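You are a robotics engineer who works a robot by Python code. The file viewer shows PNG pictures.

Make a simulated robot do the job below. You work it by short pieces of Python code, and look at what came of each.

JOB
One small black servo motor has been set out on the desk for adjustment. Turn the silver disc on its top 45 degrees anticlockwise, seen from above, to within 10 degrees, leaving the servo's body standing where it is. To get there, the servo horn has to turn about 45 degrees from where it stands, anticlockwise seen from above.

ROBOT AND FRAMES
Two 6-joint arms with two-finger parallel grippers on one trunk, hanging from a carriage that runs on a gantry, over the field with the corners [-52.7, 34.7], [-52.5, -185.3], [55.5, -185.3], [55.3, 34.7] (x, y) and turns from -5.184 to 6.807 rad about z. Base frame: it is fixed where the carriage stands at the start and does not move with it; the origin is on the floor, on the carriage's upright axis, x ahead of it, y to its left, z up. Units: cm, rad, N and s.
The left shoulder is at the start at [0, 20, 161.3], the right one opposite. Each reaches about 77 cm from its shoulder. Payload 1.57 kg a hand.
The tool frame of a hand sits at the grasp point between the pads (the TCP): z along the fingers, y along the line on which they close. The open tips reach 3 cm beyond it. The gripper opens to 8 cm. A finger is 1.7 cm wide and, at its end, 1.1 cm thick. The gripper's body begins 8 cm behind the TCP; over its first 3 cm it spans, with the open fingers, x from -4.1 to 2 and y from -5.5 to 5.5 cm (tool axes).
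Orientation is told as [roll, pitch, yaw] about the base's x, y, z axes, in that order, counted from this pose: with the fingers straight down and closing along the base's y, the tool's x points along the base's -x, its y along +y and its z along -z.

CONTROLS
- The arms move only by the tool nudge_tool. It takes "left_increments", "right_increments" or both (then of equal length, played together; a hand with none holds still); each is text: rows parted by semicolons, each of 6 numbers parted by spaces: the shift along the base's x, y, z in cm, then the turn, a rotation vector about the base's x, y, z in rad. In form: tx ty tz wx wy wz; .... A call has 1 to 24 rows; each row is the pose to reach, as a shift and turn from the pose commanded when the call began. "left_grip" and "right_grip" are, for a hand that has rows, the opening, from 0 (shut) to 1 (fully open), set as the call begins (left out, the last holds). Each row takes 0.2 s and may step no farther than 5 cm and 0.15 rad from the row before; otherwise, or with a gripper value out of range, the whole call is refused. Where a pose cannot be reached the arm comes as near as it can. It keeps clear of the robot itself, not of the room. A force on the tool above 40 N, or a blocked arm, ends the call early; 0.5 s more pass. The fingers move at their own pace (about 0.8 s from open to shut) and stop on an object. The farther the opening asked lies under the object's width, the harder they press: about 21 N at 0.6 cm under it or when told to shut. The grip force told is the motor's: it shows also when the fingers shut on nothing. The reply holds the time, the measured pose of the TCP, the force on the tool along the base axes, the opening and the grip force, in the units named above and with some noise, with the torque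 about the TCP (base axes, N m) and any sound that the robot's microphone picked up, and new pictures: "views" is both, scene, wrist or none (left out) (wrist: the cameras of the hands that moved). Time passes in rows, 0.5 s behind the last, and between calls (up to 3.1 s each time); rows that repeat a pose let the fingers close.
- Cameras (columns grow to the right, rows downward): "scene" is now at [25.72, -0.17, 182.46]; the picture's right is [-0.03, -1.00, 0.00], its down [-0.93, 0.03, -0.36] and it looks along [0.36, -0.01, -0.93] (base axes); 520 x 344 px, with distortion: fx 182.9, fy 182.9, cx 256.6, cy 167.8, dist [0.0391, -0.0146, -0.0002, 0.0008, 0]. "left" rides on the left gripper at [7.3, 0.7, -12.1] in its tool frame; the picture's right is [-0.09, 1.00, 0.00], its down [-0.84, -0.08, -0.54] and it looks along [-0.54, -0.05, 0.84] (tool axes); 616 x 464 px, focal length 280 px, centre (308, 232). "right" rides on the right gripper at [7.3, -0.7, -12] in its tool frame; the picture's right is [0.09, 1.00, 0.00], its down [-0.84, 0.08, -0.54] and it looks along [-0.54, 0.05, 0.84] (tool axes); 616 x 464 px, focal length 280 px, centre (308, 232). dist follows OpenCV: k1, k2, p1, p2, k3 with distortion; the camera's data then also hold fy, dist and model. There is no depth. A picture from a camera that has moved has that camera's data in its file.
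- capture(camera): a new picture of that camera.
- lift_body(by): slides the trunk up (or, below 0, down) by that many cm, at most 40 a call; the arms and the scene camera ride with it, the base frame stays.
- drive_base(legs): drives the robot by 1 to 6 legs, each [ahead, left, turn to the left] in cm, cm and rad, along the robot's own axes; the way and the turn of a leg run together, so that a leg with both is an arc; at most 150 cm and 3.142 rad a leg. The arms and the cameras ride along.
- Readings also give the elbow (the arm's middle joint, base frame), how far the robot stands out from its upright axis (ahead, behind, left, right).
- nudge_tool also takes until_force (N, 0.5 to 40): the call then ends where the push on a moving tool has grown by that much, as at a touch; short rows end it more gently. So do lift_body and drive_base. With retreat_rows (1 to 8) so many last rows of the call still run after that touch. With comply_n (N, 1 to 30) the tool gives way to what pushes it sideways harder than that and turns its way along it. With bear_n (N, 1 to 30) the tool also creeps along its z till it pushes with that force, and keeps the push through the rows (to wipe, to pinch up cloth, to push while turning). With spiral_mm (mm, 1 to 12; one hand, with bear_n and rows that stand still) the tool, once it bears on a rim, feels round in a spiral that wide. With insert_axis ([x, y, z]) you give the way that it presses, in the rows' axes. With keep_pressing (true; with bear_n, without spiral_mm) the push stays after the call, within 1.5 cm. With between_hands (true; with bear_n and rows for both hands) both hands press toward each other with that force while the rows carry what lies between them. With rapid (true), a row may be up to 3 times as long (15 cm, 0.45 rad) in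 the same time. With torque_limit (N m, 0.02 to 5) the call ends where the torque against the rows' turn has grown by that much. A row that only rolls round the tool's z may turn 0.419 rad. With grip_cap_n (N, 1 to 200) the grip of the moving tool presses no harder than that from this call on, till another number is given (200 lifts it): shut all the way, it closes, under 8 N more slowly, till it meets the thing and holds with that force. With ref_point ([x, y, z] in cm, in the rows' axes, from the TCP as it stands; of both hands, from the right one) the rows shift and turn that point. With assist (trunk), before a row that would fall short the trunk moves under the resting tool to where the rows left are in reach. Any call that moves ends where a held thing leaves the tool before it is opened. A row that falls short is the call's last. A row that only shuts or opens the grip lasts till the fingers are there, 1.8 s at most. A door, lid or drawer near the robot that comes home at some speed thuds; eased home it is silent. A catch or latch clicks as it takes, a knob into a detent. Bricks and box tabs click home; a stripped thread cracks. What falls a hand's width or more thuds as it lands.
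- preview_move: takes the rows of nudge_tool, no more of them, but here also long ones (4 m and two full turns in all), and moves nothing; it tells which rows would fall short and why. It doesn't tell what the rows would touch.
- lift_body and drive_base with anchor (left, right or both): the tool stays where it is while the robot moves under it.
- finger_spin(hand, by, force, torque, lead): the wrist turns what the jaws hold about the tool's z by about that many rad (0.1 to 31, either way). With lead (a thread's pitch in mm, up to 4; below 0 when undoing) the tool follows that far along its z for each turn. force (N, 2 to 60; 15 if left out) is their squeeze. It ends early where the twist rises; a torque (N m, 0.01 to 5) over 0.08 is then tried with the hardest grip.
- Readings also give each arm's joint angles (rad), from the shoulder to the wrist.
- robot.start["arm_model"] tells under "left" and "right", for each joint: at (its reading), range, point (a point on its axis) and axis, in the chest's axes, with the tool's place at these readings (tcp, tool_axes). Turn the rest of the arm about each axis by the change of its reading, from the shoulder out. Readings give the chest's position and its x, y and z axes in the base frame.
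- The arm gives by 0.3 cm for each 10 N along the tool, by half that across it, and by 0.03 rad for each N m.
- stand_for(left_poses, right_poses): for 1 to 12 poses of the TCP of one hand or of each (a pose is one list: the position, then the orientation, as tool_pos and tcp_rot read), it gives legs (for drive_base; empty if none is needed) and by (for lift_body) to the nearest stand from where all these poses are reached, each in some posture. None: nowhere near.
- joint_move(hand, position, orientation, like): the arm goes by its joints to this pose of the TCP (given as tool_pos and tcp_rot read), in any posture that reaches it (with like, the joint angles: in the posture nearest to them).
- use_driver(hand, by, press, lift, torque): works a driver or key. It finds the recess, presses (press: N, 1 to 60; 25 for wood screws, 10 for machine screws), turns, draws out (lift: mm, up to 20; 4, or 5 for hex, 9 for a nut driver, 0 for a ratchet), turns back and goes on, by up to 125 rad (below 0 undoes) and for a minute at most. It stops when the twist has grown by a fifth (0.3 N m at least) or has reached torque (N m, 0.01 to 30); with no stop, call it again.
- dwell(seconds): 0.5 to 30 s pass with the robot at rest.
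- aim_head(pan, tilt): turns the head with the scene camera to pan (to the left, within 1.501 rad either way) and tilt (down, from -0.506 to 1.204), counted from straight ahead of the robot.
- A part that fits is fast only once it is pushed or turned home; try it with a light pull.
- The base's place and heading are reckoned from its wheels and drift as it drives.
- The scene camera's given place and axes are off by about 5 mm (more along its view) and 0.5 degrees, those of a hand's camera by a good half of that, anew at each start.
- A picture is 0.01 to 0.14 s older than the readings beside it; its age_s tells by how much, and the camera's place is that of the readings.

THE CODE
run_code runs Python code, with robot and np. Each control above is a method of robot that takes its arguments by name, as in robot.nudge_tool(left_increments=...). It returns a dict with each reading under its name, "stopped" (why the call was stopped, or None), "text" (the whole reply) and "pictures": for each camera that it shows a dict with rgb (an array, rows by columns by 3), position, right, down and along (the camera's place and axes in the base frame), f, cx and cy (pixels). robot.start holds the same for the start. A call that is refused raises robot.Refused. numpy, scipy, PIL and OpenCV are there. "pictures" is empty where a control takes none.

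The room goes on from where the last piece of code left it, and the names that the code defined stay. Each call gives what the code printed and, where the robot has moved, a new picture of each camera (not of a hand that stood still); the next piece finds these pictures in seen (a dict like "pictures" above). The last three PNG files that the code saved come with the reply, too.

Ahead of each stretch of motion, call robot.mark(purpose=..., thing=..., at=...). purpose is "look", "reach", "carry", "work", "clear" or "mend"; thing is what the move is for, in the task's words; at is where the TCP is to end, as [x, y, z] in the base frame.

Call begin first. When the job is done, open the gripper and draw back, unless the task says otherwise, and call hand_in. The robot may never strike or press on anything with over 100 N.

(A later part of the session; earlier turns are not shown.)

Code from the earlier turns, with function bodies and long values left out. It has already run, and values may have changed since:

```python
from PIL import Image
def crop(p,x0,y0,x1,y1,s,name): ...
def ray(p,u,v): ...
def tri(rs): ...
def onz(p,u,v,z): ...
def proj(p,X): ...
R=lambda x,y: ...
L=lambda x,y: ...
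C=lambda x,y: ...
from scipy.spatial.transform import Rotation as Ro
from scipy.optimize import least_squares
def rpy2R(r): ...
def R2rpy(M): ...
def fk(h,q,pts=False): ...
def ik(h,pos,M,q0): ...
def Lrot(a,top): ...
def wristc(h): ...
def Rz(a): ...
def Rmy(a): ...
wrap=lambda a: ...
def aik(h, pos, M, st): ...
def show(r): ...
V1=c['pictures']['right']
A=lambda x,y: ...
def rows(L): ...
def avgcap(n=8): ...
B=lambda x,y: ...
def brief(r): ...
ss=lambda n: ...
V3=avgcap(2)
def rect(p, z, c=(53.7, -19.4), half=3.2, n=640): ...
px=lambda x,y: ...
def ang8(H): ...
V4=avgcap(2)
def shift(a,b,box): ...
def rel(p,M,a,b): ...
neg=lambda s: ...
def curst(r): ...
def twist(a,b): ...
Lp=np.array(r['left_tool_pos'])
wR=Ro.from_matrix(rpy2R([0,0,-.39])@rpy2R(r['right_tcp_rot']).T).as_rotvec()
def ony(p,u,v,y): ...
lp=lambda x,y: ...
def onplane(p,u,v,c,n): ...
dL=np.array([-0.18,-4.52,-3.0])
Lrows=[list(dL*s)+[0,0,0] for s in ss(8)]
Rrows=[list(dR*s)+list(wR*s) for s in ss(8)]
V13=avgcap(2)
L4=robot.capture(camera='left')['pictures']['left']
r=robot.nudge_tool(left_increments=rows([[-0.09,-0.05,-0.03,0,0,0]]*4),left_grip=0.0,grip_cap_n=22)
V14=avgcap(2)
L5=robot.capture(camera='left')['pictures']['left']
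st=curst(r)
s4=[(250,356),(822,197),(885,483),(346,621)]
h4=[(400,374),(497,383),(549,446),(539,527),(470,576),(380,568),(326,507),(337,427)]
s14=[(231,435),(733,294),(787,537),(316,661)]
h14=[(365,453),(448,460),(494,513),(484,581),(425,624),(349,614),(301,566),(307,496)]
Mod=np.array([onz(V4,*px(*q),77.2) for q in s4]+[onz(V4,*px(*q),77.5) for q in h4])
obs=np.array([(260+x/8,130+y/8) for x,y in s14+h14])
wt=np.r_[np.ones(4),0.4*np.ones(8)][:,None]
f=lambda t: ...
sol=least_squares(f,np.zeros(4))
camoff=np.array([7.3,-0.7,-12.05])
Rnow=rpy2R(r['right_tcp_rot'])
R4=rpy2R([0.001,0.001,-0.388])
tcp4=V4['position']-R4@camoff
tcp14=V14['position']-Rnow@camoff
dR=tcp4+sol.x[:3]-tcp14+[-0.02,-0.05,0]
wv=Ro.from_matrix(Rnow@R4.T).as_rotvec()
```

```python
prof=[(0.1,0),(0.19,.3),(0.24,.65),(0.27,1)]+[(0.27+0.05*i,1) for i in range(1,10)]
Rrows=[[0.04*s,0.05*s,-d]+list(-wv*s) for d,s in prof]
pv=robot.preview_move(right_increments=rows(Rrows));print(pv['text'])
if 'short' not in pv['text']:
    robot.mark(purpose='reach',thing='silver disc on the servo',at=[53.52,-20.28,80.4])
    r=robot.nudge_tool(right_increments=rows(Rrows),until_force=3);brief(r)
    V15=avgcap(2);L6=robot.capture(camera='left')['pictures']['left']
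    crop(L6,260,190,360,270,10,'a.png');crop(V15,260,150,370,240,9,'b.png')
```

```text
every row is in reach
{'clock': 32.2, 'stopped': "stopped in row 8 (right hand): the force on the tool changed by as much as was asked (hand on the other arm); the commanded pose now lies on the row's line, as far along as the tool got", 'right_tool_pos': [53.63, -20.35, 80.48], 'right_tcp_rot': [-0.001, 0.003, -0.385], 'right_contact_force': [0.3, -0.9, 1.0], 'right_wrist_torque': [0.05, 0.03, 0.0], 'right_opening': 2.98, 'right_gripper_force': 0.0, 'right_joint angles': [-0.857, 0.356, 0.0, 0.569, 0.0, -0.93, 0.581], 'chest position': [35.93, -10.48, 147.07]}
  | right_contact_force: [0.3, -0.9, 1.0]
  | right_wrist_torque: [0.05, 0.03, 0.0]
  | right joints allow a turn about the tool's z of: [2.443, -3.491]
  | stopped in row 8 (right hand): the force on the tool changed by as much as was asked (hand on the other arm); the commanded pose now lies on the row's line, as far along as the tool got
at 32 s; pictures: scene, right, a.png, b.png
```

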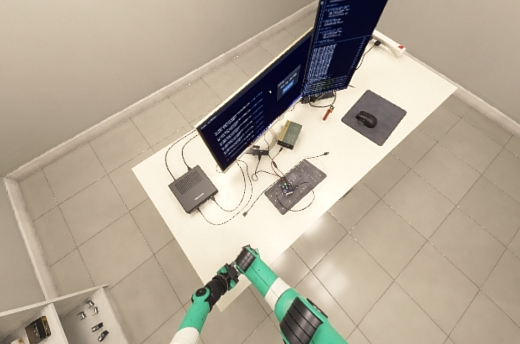

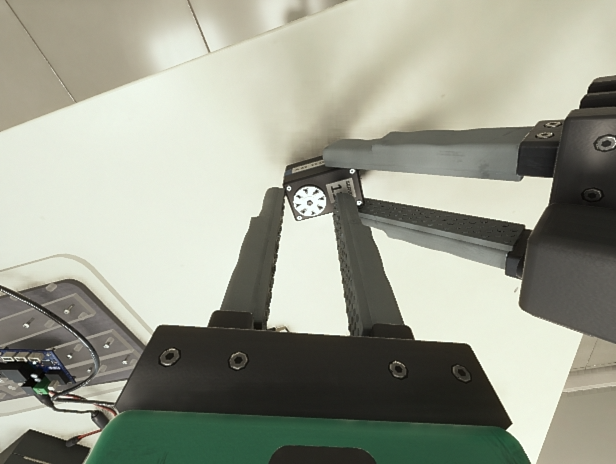

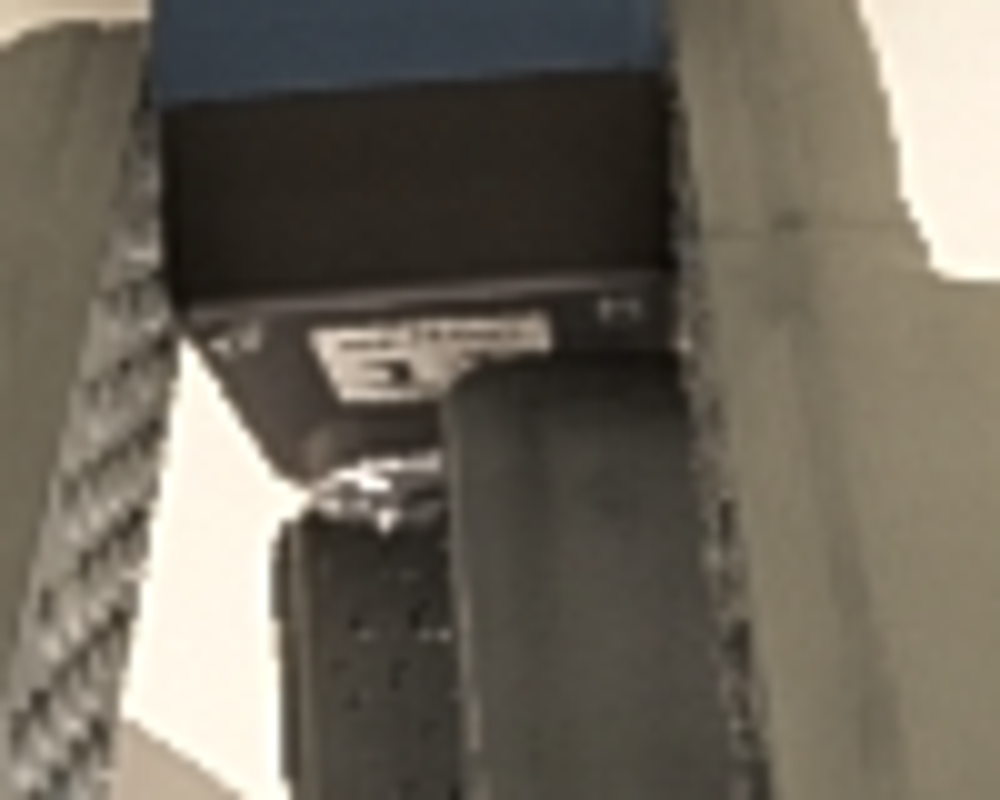

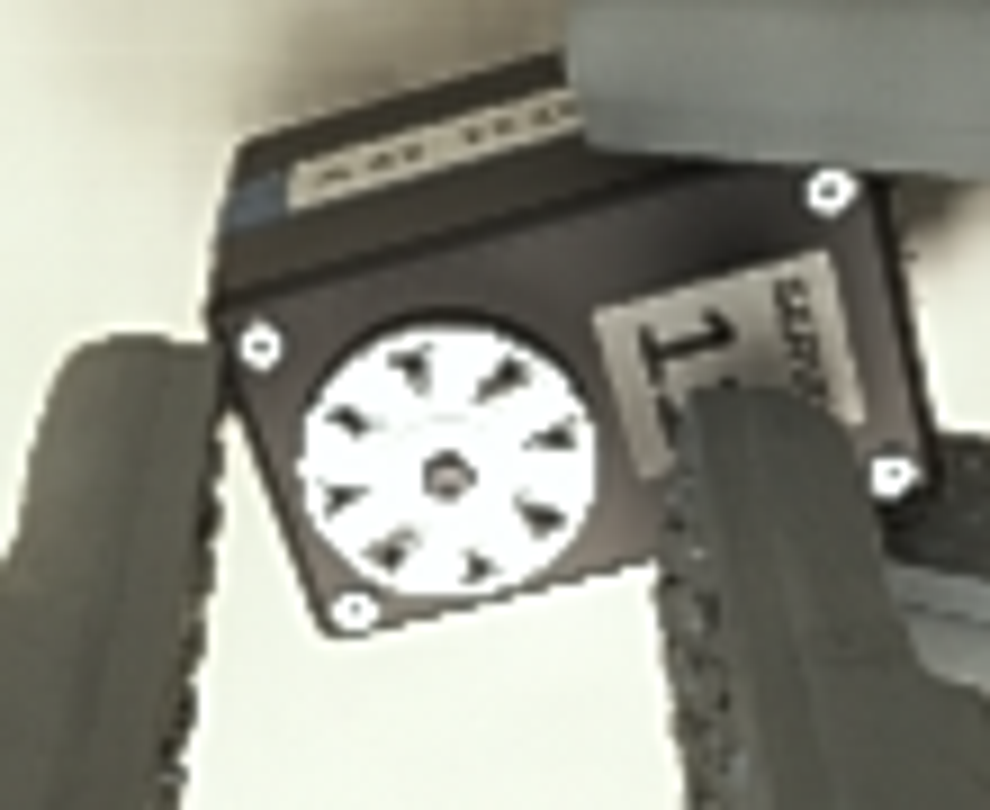

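```python
robot.mark(purpose='reach',thing='silver disc on the servo',at=[53.52,-20.3,80.45])
r=robot.nudge_tool(right_increments=rows([[-0.04,0.015,0.01,0,0,0]]*3),right_grip=0.0,grip_cap_n=22);show(r)
V16=avgcap(2);L7=robot.capture(camera='left')['pictures']['left']
crop(L7,260,190,360,270,10,'a.png');crop(V16,260,150,370,240,9,'b.png')
print(robot.preview_move(right_increments=rows([[0,0,0,0,0,0.1*i] for i in range(1,10)]))['text'])
```

```text
clock: 33.4
left_tool_pos: [53.46, -16.19, 78.13]
left_tcp_rot: [0.002, -0.766, -1.57]
left_contact_force: [1.3, 0.2, 1.0]
left_mean force: [0.45, -0.19, 0.87]
left_wrist_torque: [0.04, 0.02, 0.01]
left_opening: 2.8
left_gripper_force: 21.6
left_joint angles: [-0.194, -0.131, 0.0, 0.634, 1.815, -0.487, -2.403]
left_elbow: [47.93, 5.6, 116.26]
right_tool_pos: [53.63, -20.36, 80.48]
right_tcp_rot: [-0.001, 0.003, -0.385]
right_contact_force: [-0.6, -0.3, 0.2]
right_mean force: [-0.15, -0.48, -0.24]
right_wrist_torque: [0.01, 0.0, -0.01]
right_opening: 1.88
right_gripper_force: 21.3
right_joint angles: [-0.857, 0.356, 0.0, 0.569, 0.0, -0.93, 0.581]
right_elbow: [37.31, -23.8, 119.7]
right joints allow a turn about the tool's z of: [2.443, -3.491]
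trunk travel left (down, up): [-46.9, 16.7]
robot x, y, heading: [36.01, -10.32, -0.662]
stands out: [28.6, 9.4, 27.4, 28.9]
chest position: [35.93, -10.48, 147.07]
chest axes: [[0.7891, -0.6142, 0.0], [0.6142, 0.7891, 0.0], [0.0, 0.0, 1.0]]
head pan, tilt: [-0.028, 1.201]
every row is in reach
at 33 s; pictures: scene, right, a.png, b.png
```

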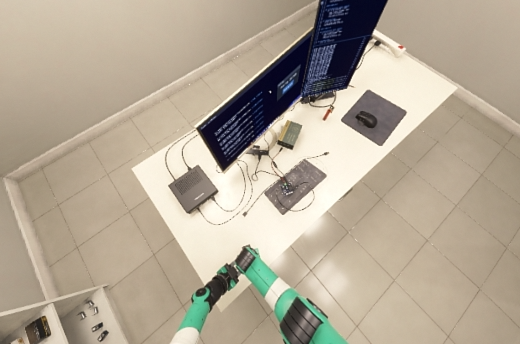

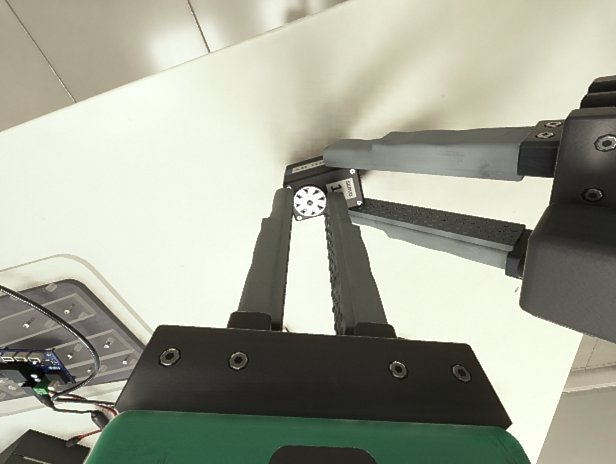

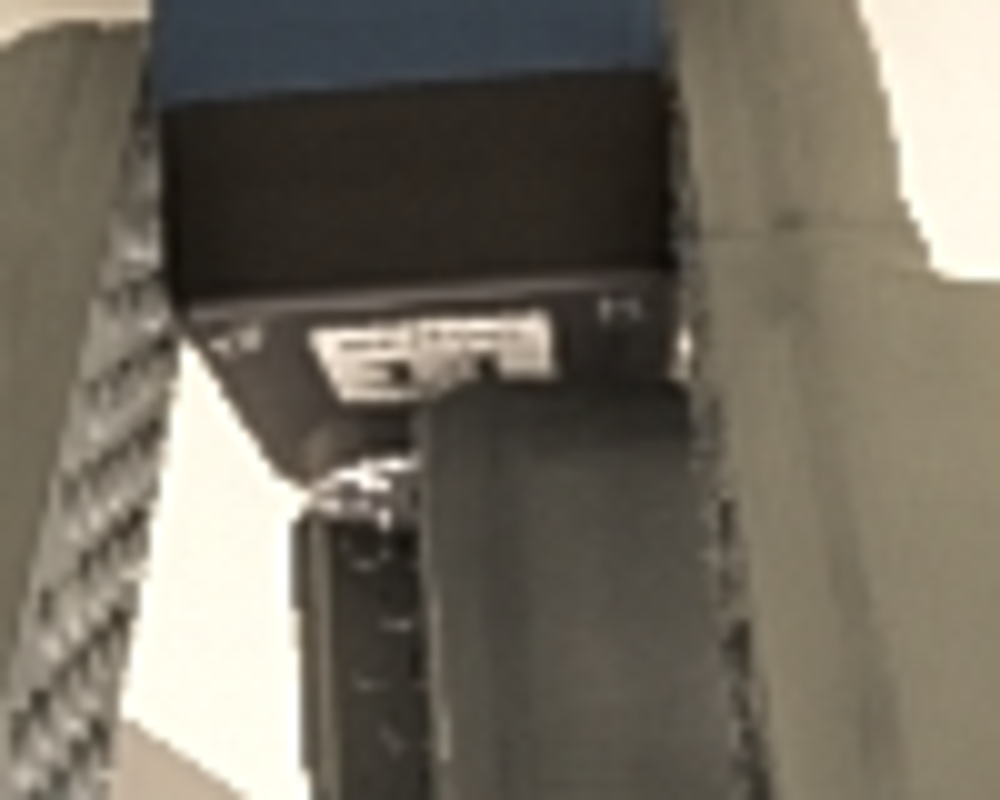

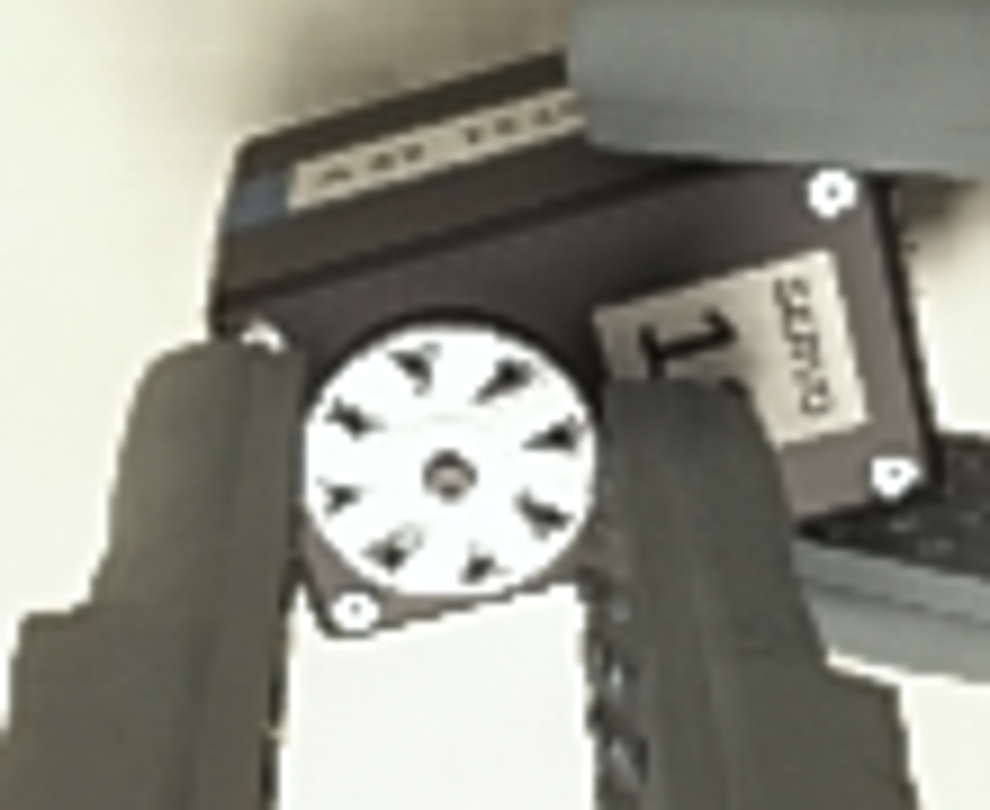

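```python
robot.mark(purpose='work',thing='silver disc on the servo',at=[53.58,-20.34,80.47])
r=robot.nudge_tool(right_increments=rows([[0,0,0,0,0,0.35*s] for s in ss(8)]),torque_limit=0.5);show(r)
V17=avgcap(2);crop(V17,260,150,370,240,9,'a.png')
Image.fromarray(np.hstack([rect(V16,77.55),rect(V17,77.55)])).save('b.png')
```

```text
clock: 35.3
left_tool_pos: [53.42, -16.21, 78.13]
left_tcp_rot: [0.001, -0.766, -1.576]
left_contact_force: [-1.6, -0.1, 1.3]
left_wrist_torque: [-0.05, 0.02, -0.08]
left_opening: 2.8
left_gripper_force: 21.0
left_joint angles: [-0.195, -0.131, 0.0, 0.634, 1.813, -0.487, -2.403]
left_elbow: [47.93, 5.6, 116.26]
right_tool_pos: [53.53, -20.39, 80.47]
right_tcp_rot: [-0.002, -0.005, -0.04]
right_contact_force: [1.2, 0.1, 0.3]
right_wrist_torque: [0.03, -0.07, -0.01]
right_opening: 1.88
right_gripper_force: 20.7
right_joint angles: [-0.86, 0.34, 0.0, 0.599, -0.003, -0.935, 0.239]
right_elbow: [37.19, -23.53, 119.67]
right joints allow a turn about the tool's z of: [2.793, -3.142]
trunk travel left (down, up): [-46.9, 16.7]
robot x, y, heading: [36.01, -10.32, -0.662]
stands out: [28.6, 9.4, 27.4, 28.9]
chest position: [35.93, -10.47, 147.07]
chest axes: [[0.7891, -0.6142, 0.0], [0.6142, 0.7891, 0.0001], [0.0, -0.0001, 1.0]]
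head pan, tilt: [-0.028, 1.201]
at 35 s; pictures: scene, right, a.png, b.png
```

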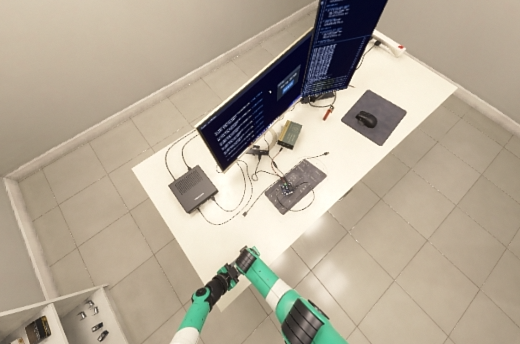

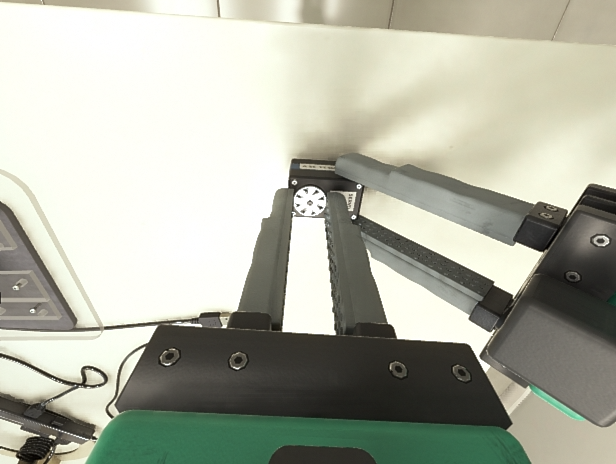

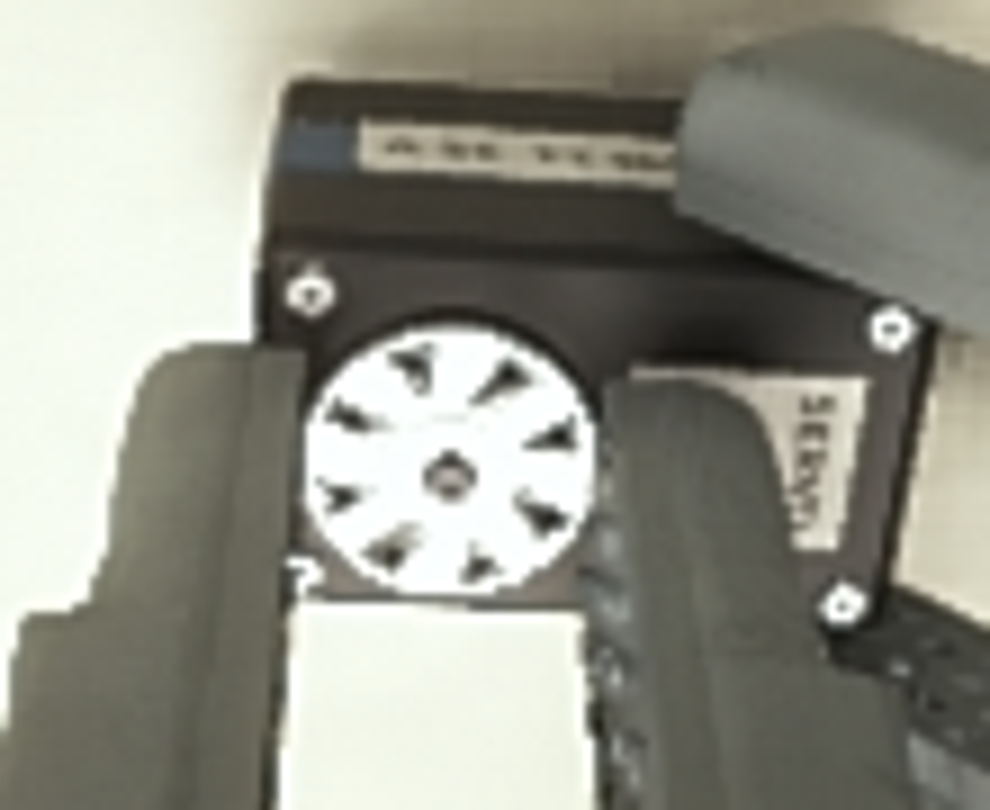

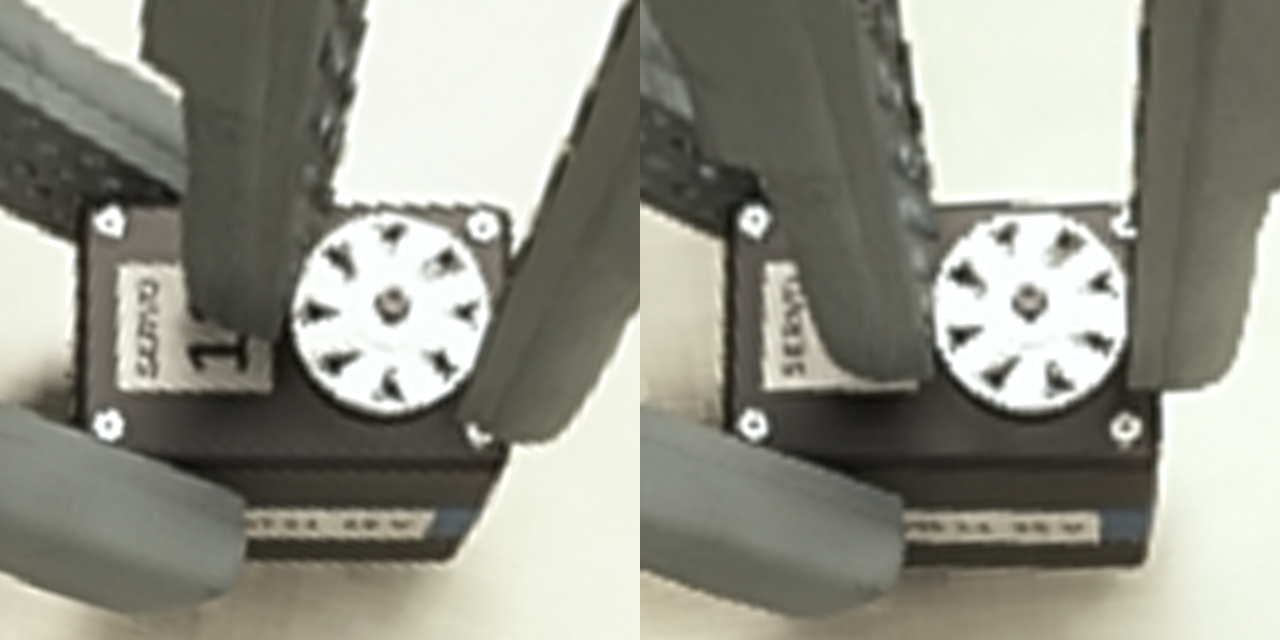

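```python
r=robot.nudge_tool(right_increments=rows([[0,0,0,0,0,0.44*s] for s in ss(8)]),torque_limit=0.5);show(r)
V18=avgcap(2);crop(V18,260,150,370,240,9,'a.png')
Image.fromarray(np.hstack([rect(V16,77.55),rect(V18,77.55)])).save('b.png')
L8=robot.capture(camera='left')['pictures']['left'];crop(L8,230,150,380,290,7,'c.png')
```

```text
clock: 37.2
left_tool_pos: [53.43, -16.21, 78.13]
left_tcp_rot: [0.002, -0.767, -1.574]
left_contact_force: [-1.5, -0.1, -0.2]
left_wrist_torque: [-0.02, -0.01, -0.08]
left_opening: 2.8
left_gripper_force: 20.8
left_joint angles: [-0.195, -0.131, 0.0, 0.632, 1.817, -0.487, -2.409]
left_elbow: [47.93, 5.6, 116.26]
right_tool_pos: [53.55, -20.17, 80.45]
right_tcp_rot: [-0.004, -0.006, 0.401]
right_contact_force: [1.2, 1.4, -0.2]
right_wrist_torque: [0.07, -0.03, -0.05]
right_opening: 1.88
right_gripper_force: 20.6
right_joint angles: [-0.862, 0.339, 0.0, 0.602, -0.003, -0.935, -0.199]
right_elbow: [36.89, -23.93, 119.59]
right joints allow a turn about the tool's z of: [3.142, -2.793]
trunk travel left (down, up): [-46.9, 16.7]
robot x, y, heading: [36.01, -10.32, -0.662]
stands out: [28.6, 9.4, 27.4, 28.9]
chest position: [35.93, -10.48, 147.07]
chest axes: [[0.7891, -0.6142, 0.0], [0.6142, 0.7891, 0.0], [0.0, 0.0, 1.0]]
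head pan, tilt: [-0.028, 1.201]
at 37 s; pictures: scene, right, a.png, b.png, c.png
```

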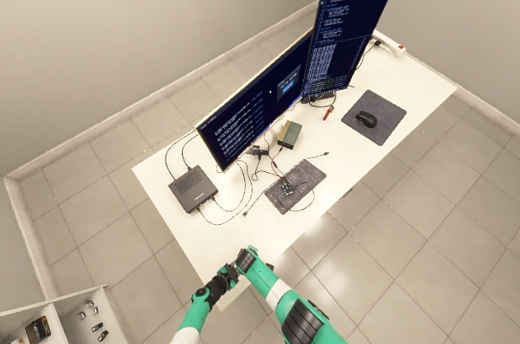

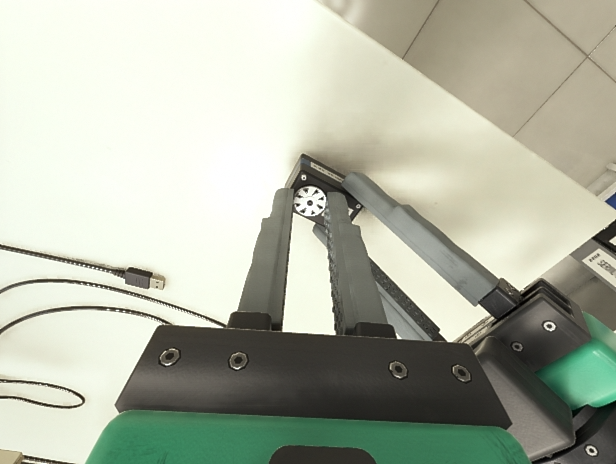

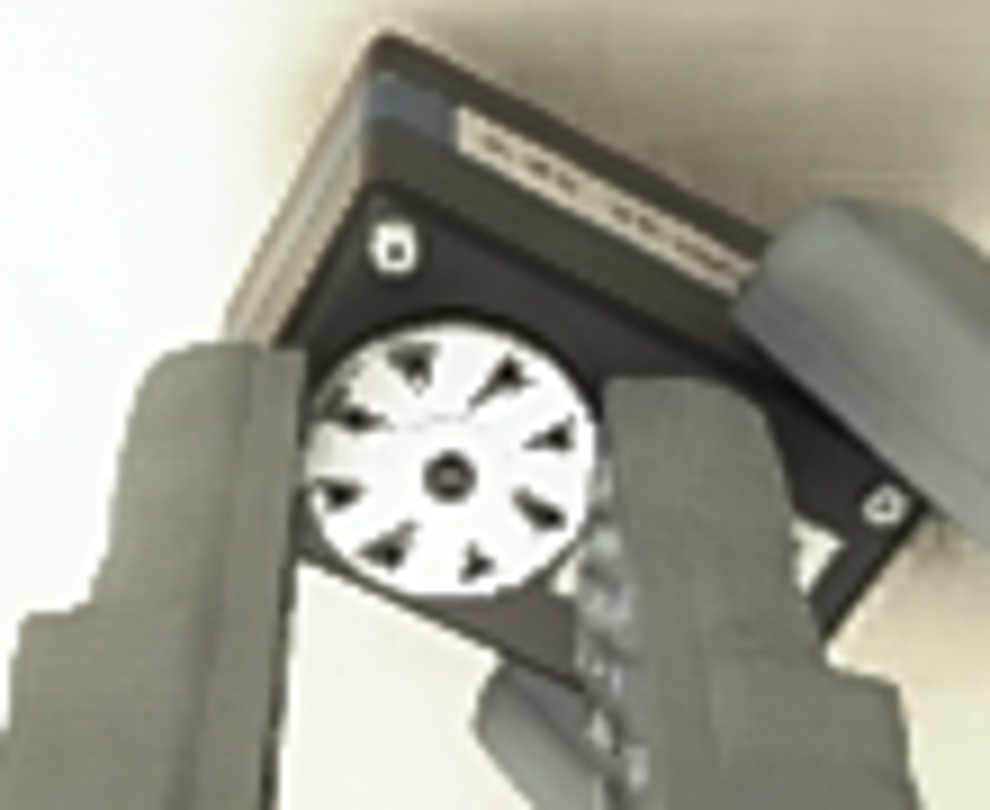

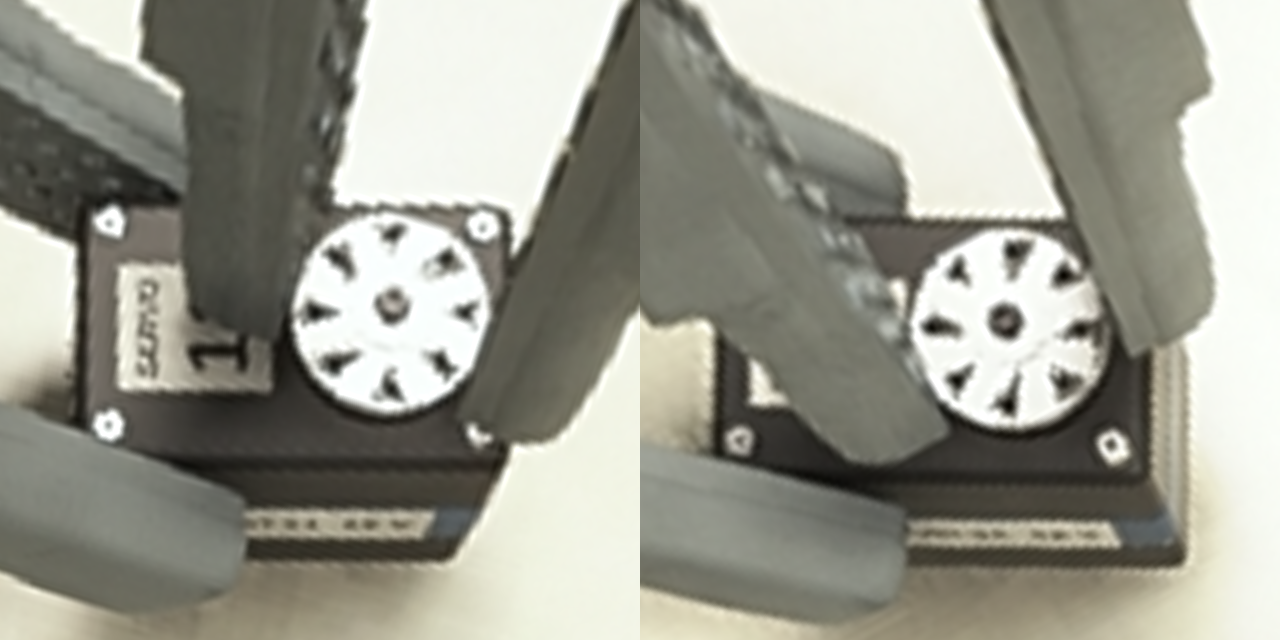

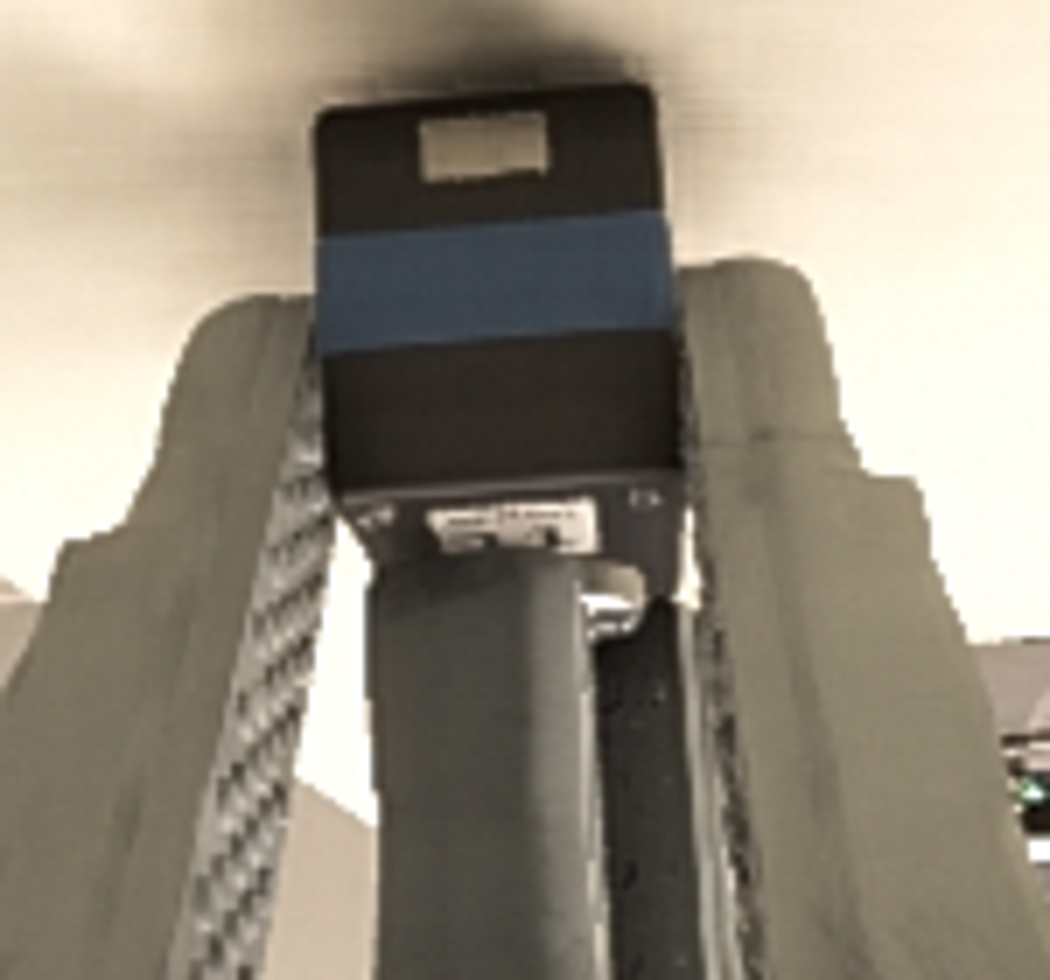

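```python
robot.mark(purpose='clear',thing='servo motor',at=[53.55,-20.3,92.5])
z=rows([[0]*6]*3)
r=robot.nudge_tool(left_increments=z,right_increments=z,left_grip=0.58,right_grip=0.34)
print(r['stopped'],r['left_opening'],r['right_opening'],r['left_contact_force'],r['right_contact_force'])
if r['left_opening']>3.8 and r['right_opening']>2.4:
    r=robot.lift_body(by=12);show(r)
V19=avgcap(4)
Image.fromarray(np.hstack([rect(V1,77.5),rect(V19,77.5)])).save('b.png')
```

```text
None 4.71 2.7 [0.0, -0.3, 0.3] [-0.1, 0.2, 0.1]
clock: 40.4
left_tool_pos: [53.34, -16.18, 90.15]
left_tcp_rot: [0.004, -0.768, -1.573]
left_contact_force: [-1.3, -0.4, -0.9]
left_wrist_torque: [-0.03, -0.03, 0.03]
left_opening: 4.71
left_gripper_force: 0.1
left_joint angles: [-0.188, -0.129, 0.0, 0.627, 1.817, -0.49, -2.414]
left_elbow: [48.14, 5.9, 128.53]
right_tool_pos: [53.53, -20.21, 92.55]
right_tcp_rot: [-0.002, -0.003, 0.403]
right_contact_force: [0.2, 0.9, 0.5]
right_wrist_torque: [0.01, 0.0, 0.01]
right_opening: 2.7
right_gripper_force: 0.0
right_joint angles: [-0.862, 0.346, 0.0, 0.59, -0.003, -0.932, -0.201]
right_elbow: [36.93, -23.28, 131.42]
trunk travel left (down, up): [-58.9, 4.7]
robot x, y, heading: [36.01, -10.32, -0.662]
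stands out: [28.6, 9.4, 27.3, 28.9]
chest position: [36.14, -10.47, 158.93]
chest axes: [[0.7891, -0.6142, 0.0], [0.6142, 0.7891, 0.0], [0.0, 0.0, 1.0]]
head pan, tilt: [-0.028, 1.201]
at 40 s; pictures: scene, right, left, b.png
```

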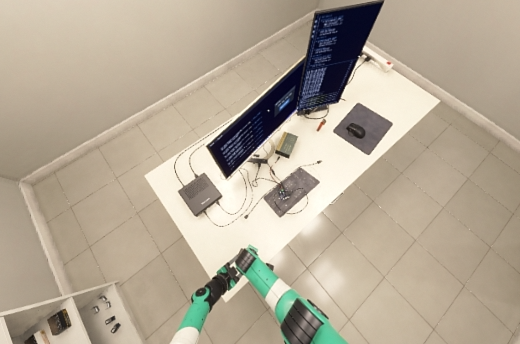

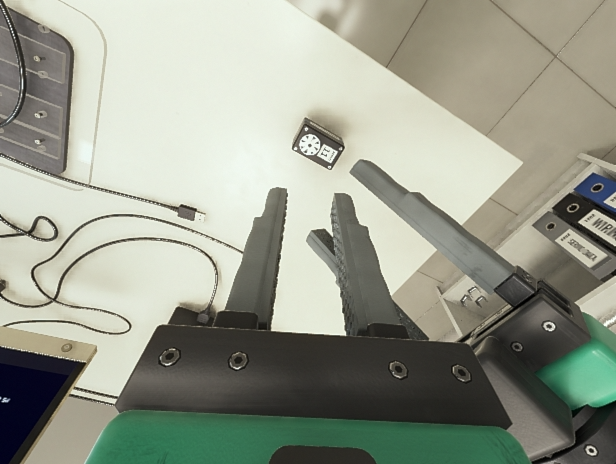

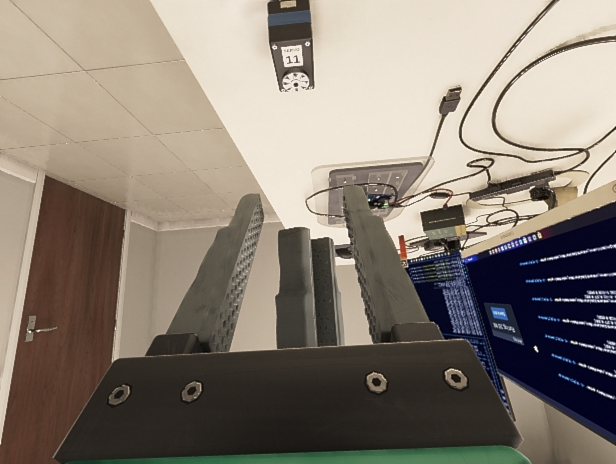

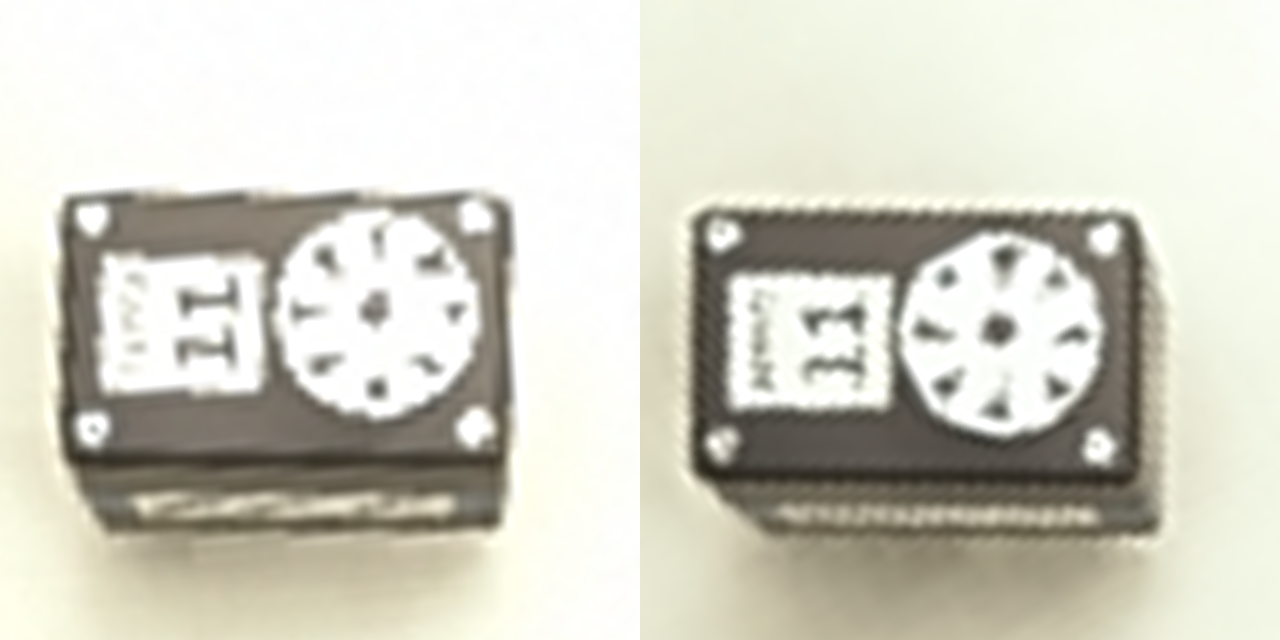

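Request:
hand_in()

```text
Handed in.
```

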